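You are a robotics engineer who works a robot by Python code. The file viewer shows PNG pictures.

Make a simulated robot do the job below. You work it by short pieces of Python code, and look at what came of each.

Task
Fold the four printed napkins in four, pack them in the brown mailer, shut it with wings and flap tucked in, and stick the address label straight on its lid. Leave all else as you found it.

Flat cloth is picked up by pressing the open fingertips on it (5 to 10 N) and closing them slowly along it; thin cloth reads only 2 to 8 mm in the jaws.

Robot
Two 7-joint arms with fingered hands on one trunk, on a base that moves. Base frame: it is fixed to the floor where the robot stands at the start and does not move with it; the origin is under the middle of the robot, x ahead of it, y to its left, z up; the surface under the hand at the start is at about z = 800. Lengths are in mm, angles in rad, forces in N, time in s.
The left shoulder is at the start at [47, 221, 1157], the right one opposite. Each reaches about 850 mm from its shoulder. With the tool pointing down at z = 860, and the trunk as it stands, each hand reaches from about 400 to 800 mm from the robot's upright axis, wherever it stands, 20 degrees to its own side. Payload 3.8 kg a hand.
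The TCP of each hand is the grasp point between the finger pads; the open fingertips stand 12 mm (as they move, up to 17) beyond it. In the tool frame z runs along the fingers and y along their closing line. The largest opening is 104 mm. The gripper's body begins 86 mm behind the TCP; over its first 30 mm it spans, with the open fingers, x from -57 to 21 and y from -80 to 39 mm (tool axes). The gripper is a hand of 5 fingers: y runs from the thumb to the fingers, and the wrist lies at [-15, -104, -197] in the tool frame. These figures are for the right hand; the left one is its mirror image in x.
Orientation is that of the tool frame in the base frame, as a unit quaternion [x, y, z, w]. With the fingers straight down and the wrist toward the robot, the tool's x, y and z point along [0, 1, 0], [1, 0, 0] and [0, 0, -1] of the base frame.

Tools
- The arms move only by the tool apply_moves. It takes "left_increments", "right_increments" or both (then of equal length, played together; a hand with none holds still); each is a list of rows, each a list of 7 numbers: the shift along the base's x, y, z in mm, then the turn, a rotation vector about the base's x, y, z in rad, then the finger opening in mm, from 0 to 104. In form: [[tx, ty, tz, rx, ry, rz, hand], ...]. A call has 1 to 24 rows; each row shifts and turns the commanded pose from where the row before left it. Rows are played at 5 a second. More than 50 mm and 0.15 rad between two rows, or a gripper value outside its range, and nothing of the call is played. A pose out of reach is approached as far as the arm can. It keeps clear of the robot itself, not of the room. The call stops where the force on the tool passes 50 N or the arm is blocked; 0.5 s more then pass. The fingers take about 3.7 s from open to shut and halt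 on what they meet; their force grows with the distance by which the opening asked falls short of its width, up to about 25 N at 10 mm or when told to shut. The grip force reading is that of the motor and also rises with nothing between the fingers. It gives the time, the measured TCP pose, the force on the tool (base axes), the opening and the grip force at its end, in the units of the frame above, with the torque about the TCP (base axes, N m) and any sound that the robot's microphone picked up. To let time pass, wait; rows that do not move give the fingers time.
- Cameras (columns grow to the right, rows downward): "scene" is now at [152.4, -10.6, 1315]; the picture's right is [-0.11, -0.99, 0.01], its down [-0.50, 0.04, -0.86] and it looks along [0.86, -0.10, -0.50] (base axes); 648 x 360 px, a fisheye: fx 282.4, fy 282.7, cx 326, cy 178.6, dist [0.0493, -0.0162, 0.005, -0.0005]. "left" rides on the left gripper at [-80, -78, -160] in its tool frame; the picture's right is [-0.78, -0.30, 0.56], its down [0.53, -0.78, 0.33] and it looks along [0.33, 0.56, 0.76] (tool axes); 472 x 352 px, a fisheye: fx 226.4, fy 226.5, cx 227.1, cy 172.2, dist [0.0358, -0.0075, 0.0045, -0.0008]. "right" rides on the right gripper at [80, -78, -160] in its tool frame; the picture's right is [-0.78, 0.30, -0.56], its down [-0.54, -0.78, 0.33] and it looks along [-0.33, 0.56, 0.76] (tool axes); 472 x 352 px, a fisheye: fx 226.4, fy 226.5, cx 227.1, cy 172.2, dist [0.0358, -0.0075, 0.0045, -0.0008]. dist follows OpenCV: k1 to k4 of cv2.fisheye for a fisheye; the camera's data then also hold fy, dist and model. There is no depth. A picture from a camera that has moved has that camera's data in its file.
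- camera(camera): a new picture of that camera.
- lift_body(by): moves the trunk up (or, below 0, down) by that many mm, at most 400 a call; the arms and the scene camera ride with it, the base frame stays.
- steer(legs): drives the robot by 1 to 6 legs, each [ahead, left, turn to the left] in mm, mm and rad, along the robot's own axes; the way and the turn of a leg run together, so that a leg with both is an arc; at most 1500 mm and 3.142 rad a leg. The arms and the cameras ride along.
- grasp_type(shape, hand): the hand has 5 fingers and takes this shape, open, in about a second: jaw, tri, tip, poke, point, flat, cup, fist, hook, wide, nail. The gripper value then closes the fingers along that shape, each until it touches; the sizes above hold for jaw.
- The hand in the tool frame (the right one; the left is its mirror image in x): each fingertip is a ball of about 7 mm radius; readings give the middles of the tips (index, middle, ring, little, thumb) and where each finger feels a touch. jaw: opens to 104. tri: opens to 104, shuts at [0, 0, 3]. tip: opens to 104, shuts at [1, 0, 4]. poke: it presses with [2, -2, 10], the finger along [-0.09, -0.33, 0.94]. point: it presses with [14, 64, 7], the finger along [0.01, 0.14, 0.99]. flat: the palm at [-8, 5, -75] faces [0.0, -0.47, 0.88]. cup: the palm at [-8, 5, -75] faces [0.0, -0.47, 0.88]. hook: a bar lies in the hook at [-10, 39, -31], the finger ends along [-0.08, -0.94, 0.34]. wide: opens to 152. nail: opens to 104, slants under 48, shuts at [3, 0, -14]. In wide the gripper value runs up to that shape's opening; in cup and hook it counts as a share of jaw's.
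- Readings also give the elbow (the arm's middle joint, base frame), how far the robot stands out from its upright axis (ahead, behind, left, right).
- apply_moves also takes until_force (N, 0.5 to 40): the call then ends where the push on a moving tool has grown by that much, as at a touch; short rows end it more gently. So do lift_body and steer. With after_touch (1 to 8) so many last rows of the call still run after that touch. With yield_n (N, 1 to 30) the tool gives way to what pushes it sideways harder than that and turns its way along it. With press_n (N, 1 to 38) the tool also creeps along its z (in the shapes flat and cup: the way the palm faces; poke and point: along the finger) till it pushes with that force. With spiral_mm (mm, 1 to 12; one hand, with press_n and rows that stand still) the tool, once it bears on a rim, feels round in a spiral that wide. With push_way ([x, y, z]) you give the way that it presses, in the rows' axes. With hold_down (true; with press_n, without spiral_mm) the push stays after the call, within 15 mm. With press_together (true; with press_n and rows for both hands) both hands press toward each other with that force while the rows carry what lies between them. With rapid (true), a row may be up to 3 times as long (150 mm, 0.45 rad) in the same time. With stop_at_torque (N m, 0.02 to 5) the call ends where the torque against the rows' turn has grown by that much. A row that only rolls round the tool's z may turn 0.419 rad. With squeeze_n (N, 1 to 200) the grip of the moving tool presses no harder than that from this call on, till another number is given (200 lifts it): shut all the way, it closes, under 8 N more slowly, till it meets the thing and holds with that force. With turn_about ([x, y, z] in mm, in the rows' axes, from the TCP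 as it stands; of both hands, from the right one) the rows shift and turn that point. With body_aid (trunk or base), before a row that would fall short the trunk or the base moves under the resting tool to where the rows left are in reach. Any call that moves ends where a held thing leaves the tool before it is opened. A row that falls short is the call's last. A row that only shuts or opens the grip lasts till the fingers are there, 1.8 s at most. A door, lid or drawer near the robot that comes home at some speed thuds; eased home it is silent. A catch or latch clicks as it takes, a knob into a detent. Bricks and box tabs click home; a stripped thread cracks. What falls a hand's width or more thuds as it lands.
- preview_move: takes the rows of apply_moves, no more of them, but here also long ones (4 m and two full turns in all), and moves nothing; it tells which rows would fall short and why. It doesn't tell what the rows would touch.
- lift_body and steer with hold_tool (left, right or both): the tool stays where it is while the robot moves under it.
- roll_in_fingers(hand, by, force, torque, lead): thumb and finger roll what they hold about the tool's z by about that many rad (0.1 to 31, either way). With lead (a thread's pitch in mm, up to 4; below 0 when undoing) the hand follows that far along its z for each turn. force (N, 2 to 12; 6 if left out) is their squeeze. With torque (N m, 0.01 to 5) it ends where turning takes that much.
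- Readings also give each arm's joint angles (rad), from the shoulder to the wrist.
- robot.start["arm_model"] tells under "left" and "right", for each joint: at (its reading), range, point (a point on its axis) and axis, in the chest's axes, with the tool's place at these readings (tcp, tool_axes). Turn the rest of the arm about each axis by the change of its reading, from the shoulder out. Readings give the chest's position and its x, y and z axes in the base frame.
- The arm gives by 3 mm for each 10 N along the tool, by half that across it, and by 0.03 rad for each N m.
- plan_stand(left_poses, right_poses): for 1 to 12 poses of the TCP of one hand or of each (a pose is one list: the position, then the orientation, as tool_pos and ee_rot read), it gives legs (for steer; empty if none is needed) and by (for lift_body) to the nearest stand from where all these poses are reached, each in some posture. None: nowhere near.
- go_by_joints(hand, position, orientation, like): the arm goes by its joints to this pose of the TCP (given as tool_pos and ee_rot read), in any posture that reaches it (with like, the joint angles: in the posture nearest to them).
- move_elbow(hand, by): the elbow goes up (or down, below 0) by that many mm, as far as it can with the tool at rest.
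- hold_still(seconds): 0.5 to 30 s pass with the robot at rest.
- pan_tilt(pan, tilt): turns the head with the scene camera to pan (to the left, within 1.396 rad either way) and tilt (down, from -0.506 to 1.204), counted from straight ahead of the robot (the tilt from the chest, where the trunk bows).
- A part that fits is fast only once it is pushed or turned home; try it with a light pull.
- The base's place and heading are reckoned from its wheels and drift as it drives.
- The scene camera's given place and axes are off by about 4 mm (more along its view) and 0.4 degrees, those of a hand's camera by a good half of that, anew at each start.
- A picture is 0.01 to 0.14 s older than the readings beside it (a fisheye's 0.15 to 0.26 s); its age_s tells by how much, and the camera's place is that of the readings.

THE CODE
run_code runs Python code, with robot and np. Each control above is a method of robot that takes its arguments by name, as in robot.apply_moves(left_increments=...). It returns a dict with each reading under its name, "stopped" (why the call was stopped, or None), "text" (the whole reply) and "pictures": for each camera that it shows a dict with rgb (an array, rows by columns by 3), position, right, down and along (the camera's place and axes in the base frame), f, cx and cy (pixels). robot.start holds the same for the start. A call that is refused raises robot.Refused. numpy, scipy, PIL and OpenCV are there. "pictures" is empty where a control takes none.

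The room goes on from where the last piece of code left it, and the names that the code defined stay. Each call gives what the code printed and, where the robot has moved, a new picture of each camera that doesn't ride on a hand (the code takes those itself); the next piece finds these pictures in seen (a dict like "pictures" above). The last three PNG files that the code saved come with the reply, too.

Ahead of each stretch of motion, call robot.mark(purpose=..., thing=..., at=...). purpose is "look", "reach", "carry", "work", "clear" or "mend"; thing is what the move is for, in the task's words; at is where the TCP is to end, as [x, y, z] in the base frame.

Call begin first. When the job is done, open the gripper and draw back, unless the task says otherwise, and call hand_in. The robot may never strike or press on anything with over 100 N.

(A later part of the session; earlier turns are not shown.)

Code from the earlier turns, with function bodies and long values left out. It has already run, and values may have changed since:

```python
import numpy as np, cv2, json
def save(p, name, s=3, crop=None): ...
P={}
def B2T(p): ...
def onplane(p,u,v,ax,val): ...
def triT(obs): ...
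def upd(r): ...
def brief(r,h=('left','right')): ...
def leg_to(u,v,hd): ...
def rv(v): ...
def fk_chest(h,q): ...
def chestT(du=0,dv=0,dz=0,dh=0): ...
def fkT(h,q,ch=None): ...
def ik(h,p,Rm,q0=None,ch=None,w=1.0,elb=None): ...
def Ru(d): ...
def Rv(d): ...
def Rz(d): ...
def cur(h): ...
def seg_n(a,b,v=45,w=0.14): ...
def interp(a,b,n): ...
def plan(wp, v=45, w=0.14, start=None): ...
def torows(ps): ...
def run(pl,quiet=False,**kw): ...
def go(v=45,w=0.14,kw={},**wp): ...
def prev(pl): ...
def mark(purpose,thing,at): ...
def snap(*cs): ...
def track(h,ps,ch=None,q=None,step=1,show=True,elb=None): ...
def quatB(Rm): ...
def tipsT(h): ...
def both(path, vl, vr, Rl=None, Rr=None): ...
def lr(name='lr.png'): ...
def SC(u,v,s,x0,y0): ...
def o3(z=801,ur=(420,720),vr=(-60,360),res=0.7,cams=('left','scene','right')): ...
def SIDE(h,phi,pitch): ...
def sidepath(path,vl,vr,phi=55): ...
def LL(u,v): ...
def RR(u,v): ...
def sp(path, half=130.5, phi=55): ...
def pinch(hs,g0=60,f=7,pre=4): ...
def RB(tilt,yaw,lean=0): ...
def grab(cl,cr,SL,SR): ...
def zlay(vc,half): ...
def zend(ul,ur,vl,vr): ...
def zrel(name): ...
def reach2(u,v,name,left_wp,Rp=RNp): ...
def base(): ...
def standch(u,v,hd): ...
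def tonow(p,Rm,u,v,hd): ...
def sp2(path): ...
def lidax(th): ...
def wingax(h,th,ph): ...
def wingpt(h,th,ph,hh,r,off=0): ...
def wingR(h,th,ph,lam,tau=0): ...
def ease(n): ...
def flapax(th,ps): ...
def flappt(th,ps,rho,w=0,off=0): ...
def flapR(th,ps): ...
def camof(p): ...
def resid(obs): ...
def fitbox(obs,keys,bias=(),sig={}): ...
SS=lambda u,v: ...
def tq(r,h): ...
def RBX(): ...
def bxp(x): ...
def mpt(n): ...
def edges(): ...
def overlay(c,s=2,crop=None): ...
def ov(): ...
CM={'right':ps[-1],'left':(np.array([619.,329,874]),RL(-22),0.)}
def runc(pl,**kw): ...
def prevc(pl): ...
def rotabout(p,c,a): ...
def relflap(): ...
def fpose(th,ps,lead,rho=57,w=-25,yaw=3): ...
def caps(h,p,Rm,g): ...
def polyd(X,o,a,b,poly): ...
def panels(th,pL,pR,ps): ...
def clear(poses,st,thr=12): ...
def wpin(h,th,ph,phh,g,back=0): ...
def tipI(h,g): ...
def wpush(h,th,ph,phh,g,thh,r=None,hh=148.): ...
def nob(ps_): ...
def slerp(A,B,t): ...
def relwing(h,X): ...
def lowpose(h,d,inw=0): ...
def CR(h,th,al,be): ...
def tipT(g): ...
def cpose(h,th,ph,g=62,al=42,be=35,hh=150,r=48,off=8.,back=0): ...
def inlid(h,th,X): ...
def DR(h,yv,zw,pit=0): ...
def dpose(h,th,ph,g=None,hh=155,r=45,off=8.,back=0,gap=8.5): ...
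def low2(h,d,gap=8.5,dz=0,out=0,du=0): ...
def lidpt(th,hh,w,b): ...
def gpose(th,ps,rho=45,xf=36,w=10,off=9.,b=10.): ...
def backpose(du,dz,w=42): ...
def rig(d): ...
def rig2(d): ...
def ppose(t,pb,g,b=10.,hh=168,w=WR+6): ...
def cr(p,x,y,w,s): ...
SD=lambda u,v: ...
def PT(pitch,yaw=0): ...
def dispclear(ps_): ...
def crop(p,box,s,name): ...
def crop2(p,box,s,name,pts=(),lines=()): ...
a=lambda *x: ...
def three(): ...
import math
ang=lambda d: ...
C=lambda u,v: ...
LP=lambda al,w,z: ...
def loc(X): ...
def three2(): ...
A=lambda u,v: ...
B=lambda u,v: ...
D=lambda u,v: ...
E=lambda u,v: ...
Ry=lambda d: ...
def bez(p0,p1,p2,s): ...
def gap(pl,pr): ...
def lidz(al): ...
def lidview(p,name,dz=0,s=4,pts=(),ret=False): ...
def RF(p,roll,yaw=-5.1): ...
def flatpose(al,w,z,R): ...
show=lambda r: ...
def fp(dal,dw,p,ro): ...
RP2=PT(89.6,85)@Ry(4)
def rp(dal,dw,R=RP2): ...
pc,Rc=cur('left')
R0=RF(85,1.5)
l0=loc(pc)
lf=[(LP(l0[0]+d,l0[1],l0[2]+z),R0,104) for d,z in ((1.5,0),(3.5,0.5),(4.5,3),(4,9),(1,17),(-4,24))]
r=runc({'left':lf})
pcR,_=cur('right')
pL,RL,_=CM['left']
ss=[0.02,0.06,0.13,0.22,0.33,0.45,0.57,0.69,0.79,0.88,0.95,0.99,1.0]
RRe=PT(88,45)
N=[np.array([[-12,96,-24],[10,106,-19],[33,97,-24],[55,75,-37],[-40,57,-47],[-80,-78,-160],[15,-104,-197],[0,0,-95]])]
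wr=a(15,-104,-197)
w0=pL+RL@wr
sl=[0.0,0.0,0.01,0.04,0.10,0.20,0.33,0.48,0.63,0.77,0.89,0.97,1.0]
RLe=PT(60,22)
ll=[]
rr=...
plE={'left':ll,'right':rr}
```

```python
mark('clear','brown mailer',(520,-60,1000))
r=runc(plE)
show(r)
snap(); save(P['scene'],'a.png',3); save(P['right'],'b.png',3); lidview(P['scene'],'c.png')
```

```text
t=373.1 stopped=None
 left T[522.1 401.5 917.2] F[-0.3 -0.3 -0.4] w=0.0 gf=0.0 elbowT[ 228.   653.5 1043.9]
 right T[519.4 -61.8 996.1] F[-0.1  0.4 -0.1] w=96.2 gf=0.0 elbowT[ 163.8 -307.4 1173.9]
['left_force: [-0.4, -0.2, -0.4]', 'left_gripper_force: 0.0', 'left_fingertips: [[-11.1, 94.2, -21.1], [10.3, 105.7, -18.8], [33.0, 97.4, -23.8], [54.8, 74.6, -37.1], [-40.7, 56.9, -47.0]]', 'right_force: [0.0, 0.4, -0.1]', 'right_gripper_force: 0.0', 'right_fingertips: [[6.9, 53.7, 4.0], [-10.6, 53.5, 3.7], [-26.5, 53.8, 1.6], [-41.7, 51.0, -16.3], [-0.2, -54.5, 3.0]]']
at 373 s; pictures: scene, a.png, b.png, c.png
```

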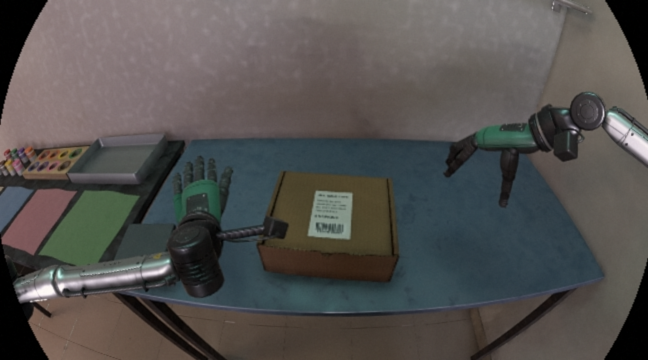

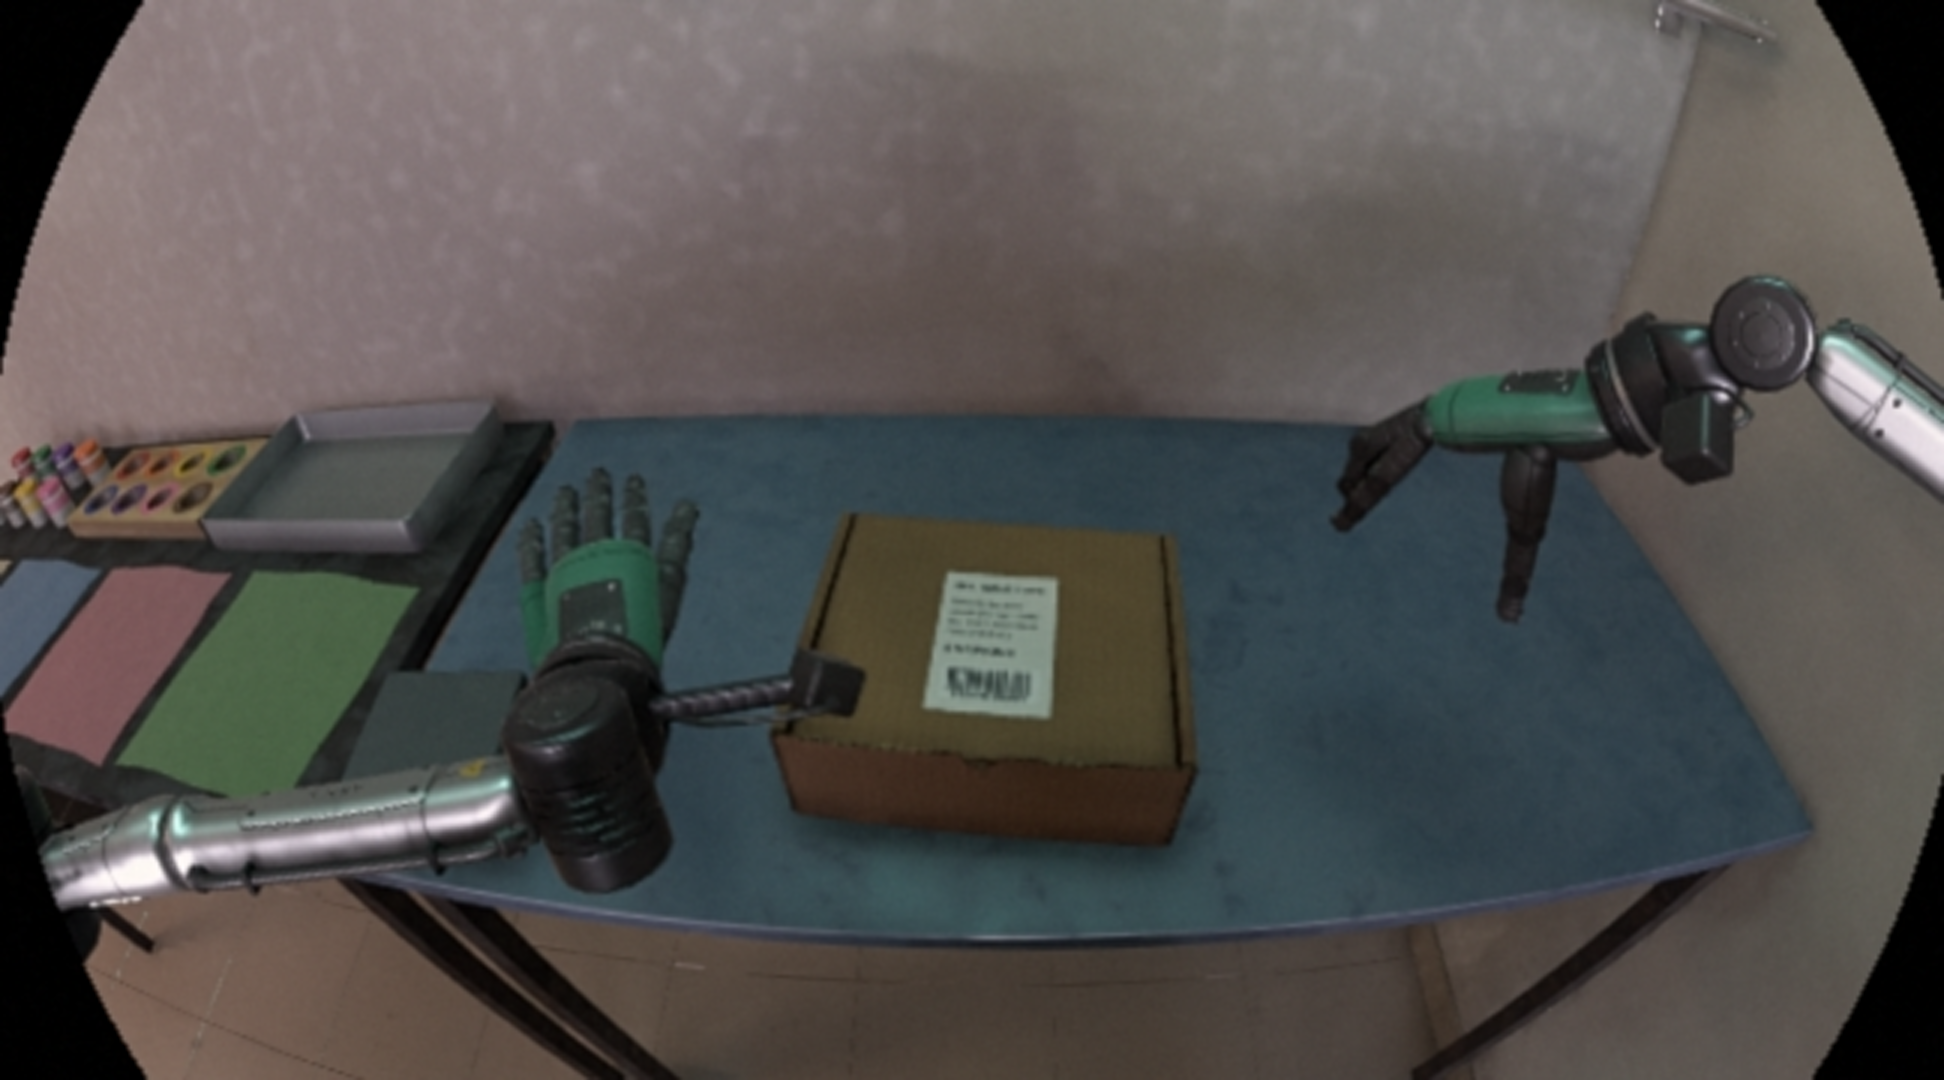

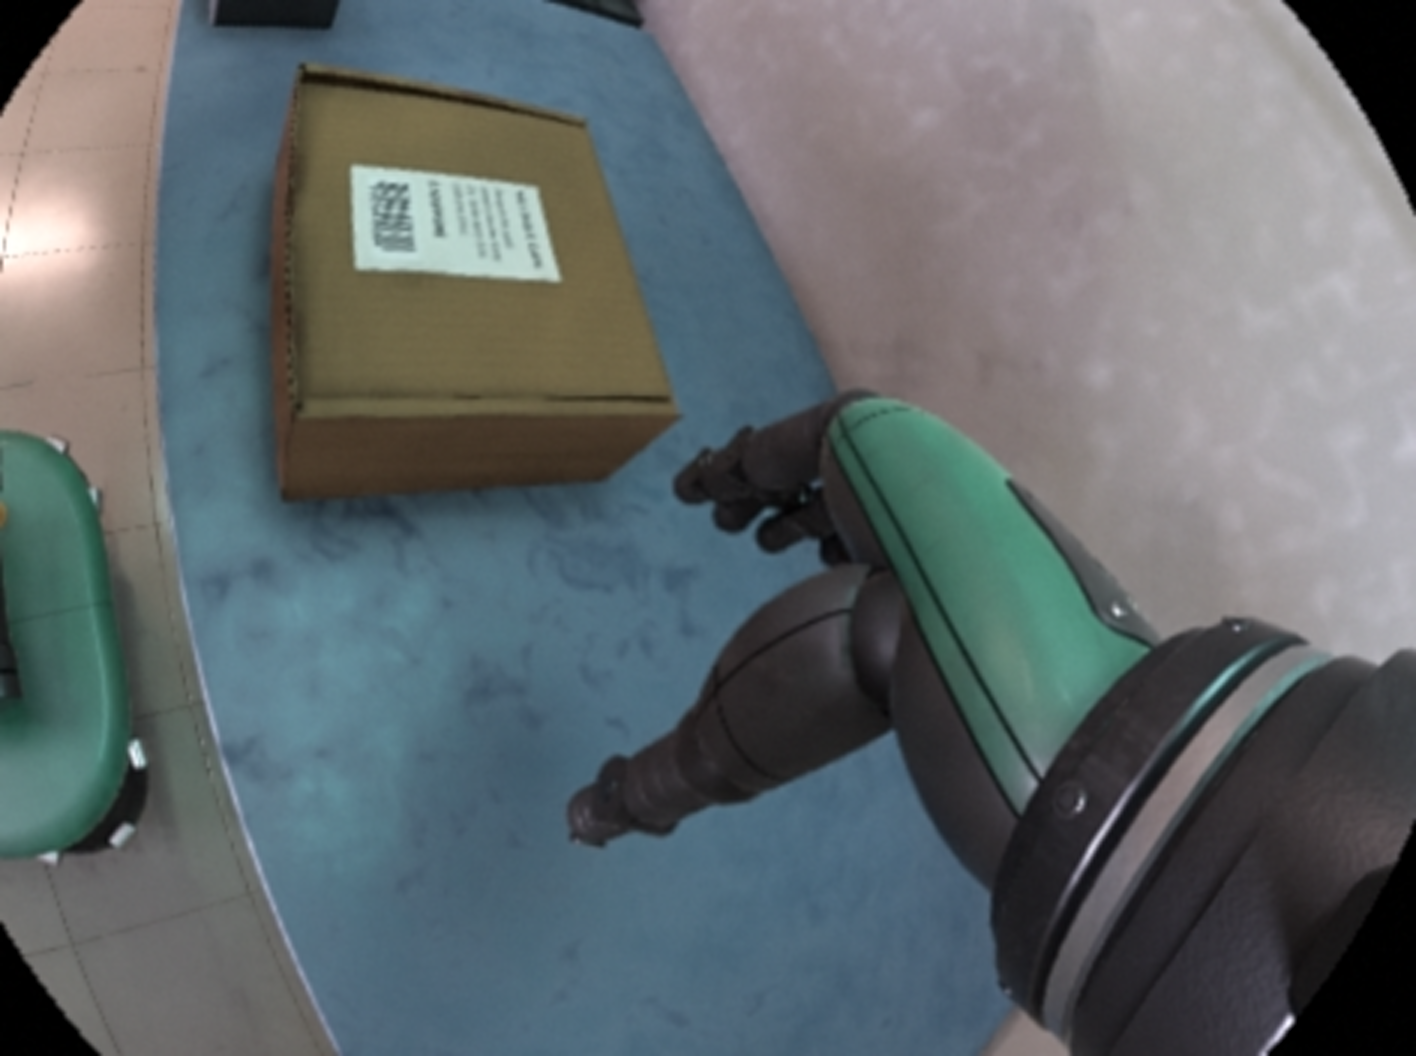

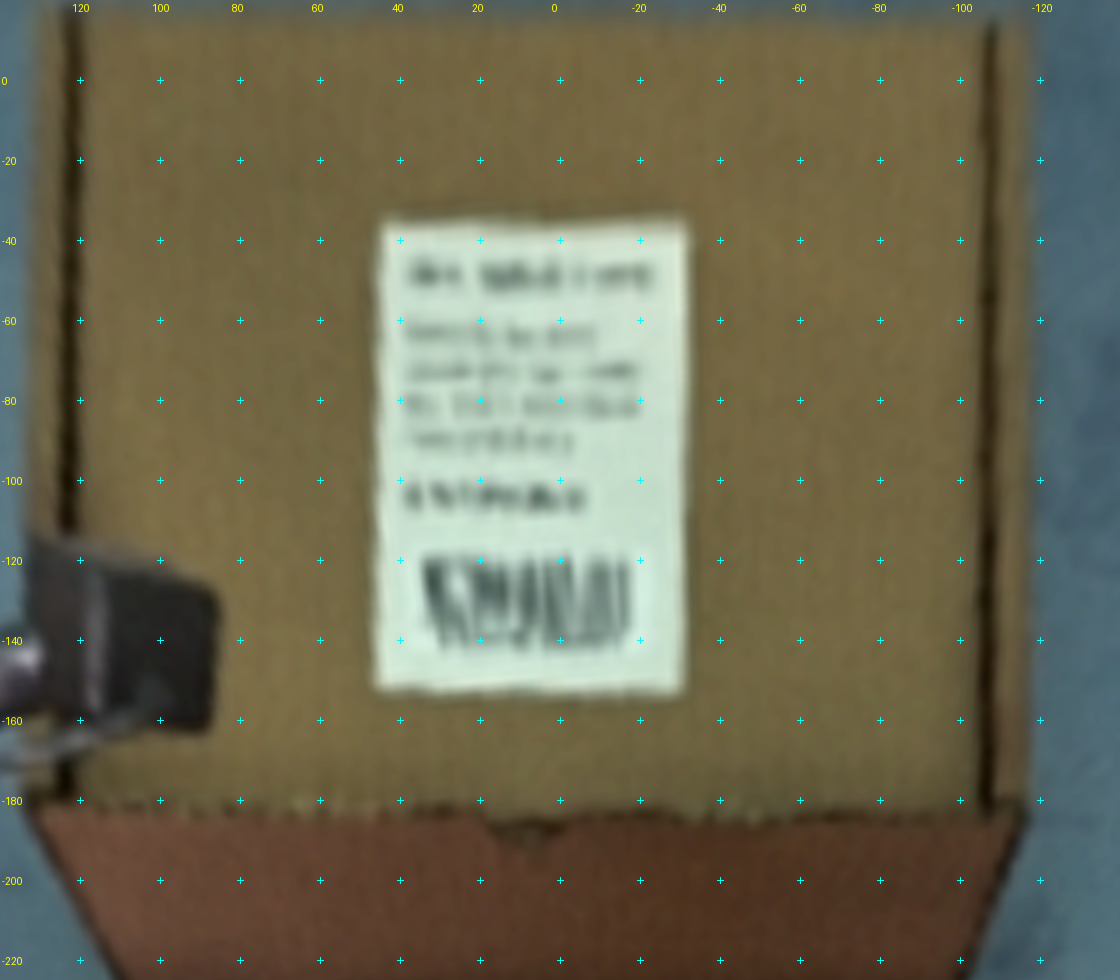

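```python
B=lambda u,v:(P['right'],u/3-0.5,v/3-0.5)
pt=lambda u,v,z:onplane(*B(u,v),2,z)
fl,fr,br,bl=pt(351,166,889.5),pt(355,269,889.5),pt(561,282,893.5),pt(537,186,893.5)
rf,rb=pt(296,417,895),pt(680,414,895); lf_=pt(302,66,895)
print('label sides',round(ang(br-fr),1),round(ang(bl-fl),1),'ends',round(ang(fl-fr)-90,1),round(ang(bl-br)-90,1))
print('box side',round(ang(rb-rf),1),'front',round(ang(lf_-rf)-90,1))
S=lambda u,v:(P['scene'],u/3-0.5,v/3-0.5)
print('dispenser rear corners',onplane(*S(387,674),2,873),onplane(*S(524,673),2,873))
print('dispenser bottom right side',pt(212,24,801),pt(331,27,801))
crop2(P['right'],(80,10,240,175),7,'a.png'); save(P['left'],'b.png',3)
```

```text
label sides -5.4 -4.6 ends -5.9 -5.8
box side -5.4 front -5.9
dispenser rear corners [526.5 635.9 873. ] [536.2 516.3 873. ]
dispenser bottom right side [425.5 505.7 801. ] [531.8 514.9 801. ]
at 373 s; pictures: a.png, b.png
```

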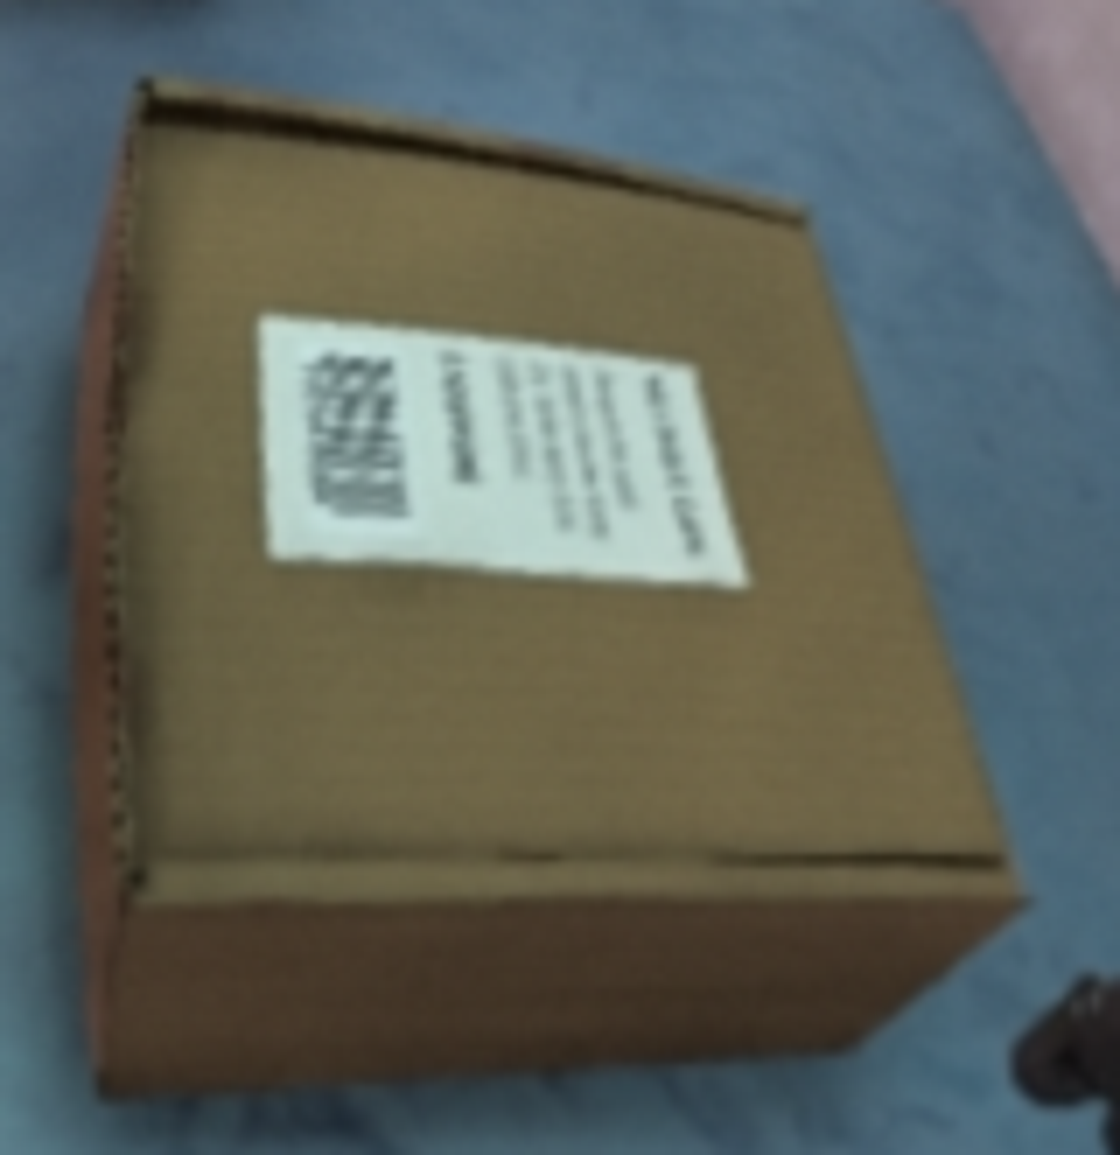

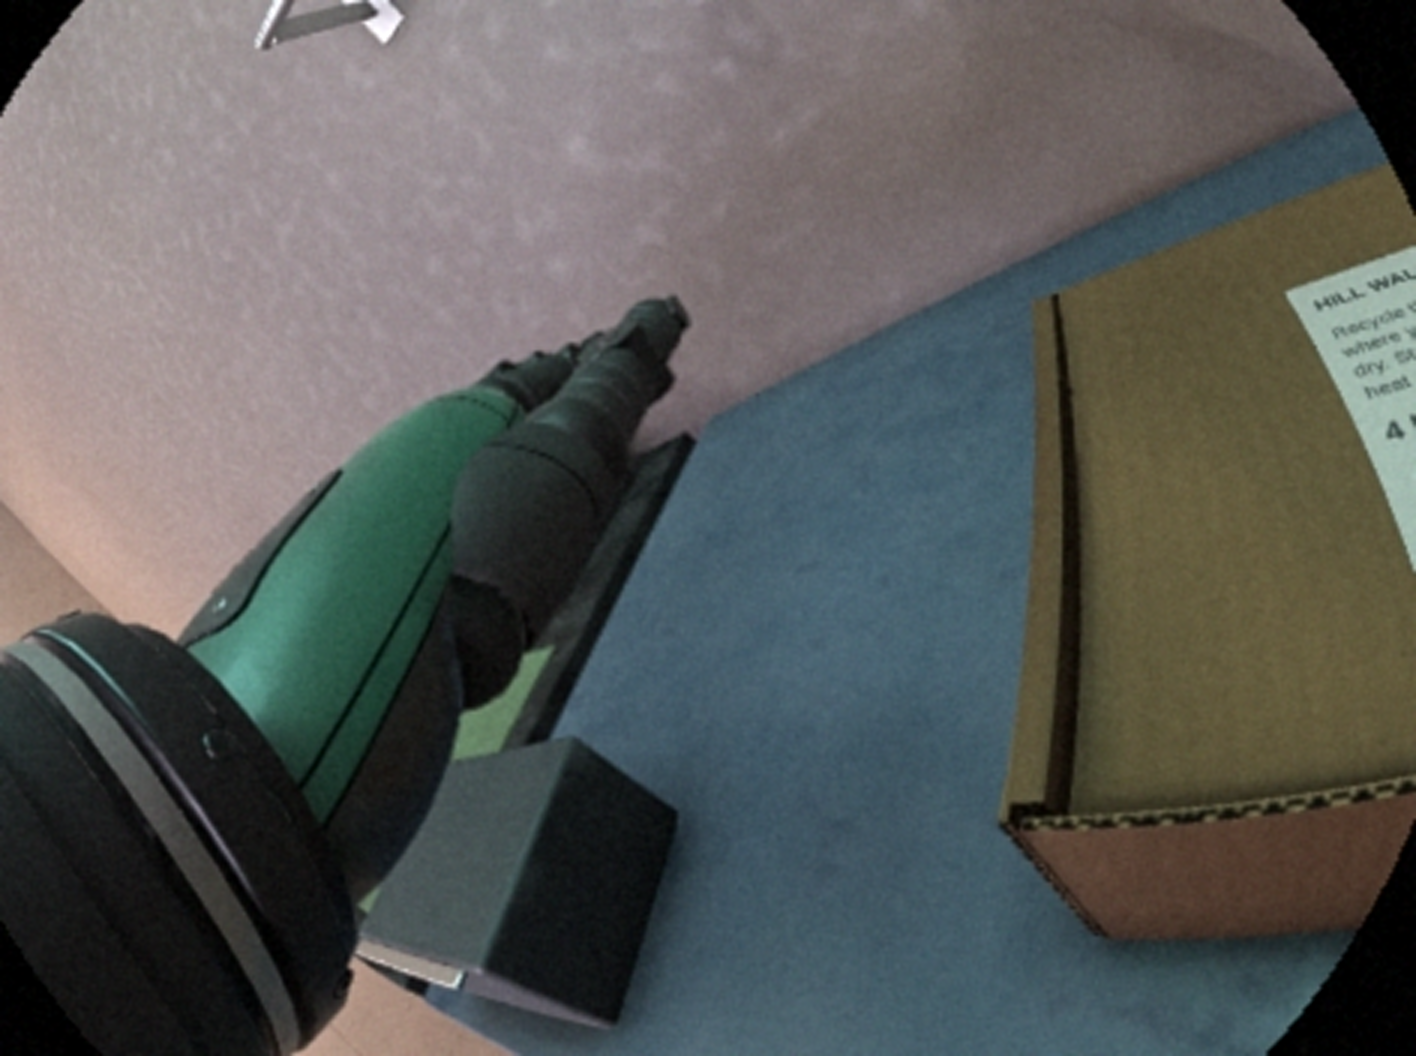

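Request:
hand_in()

```text
Handed in.
```

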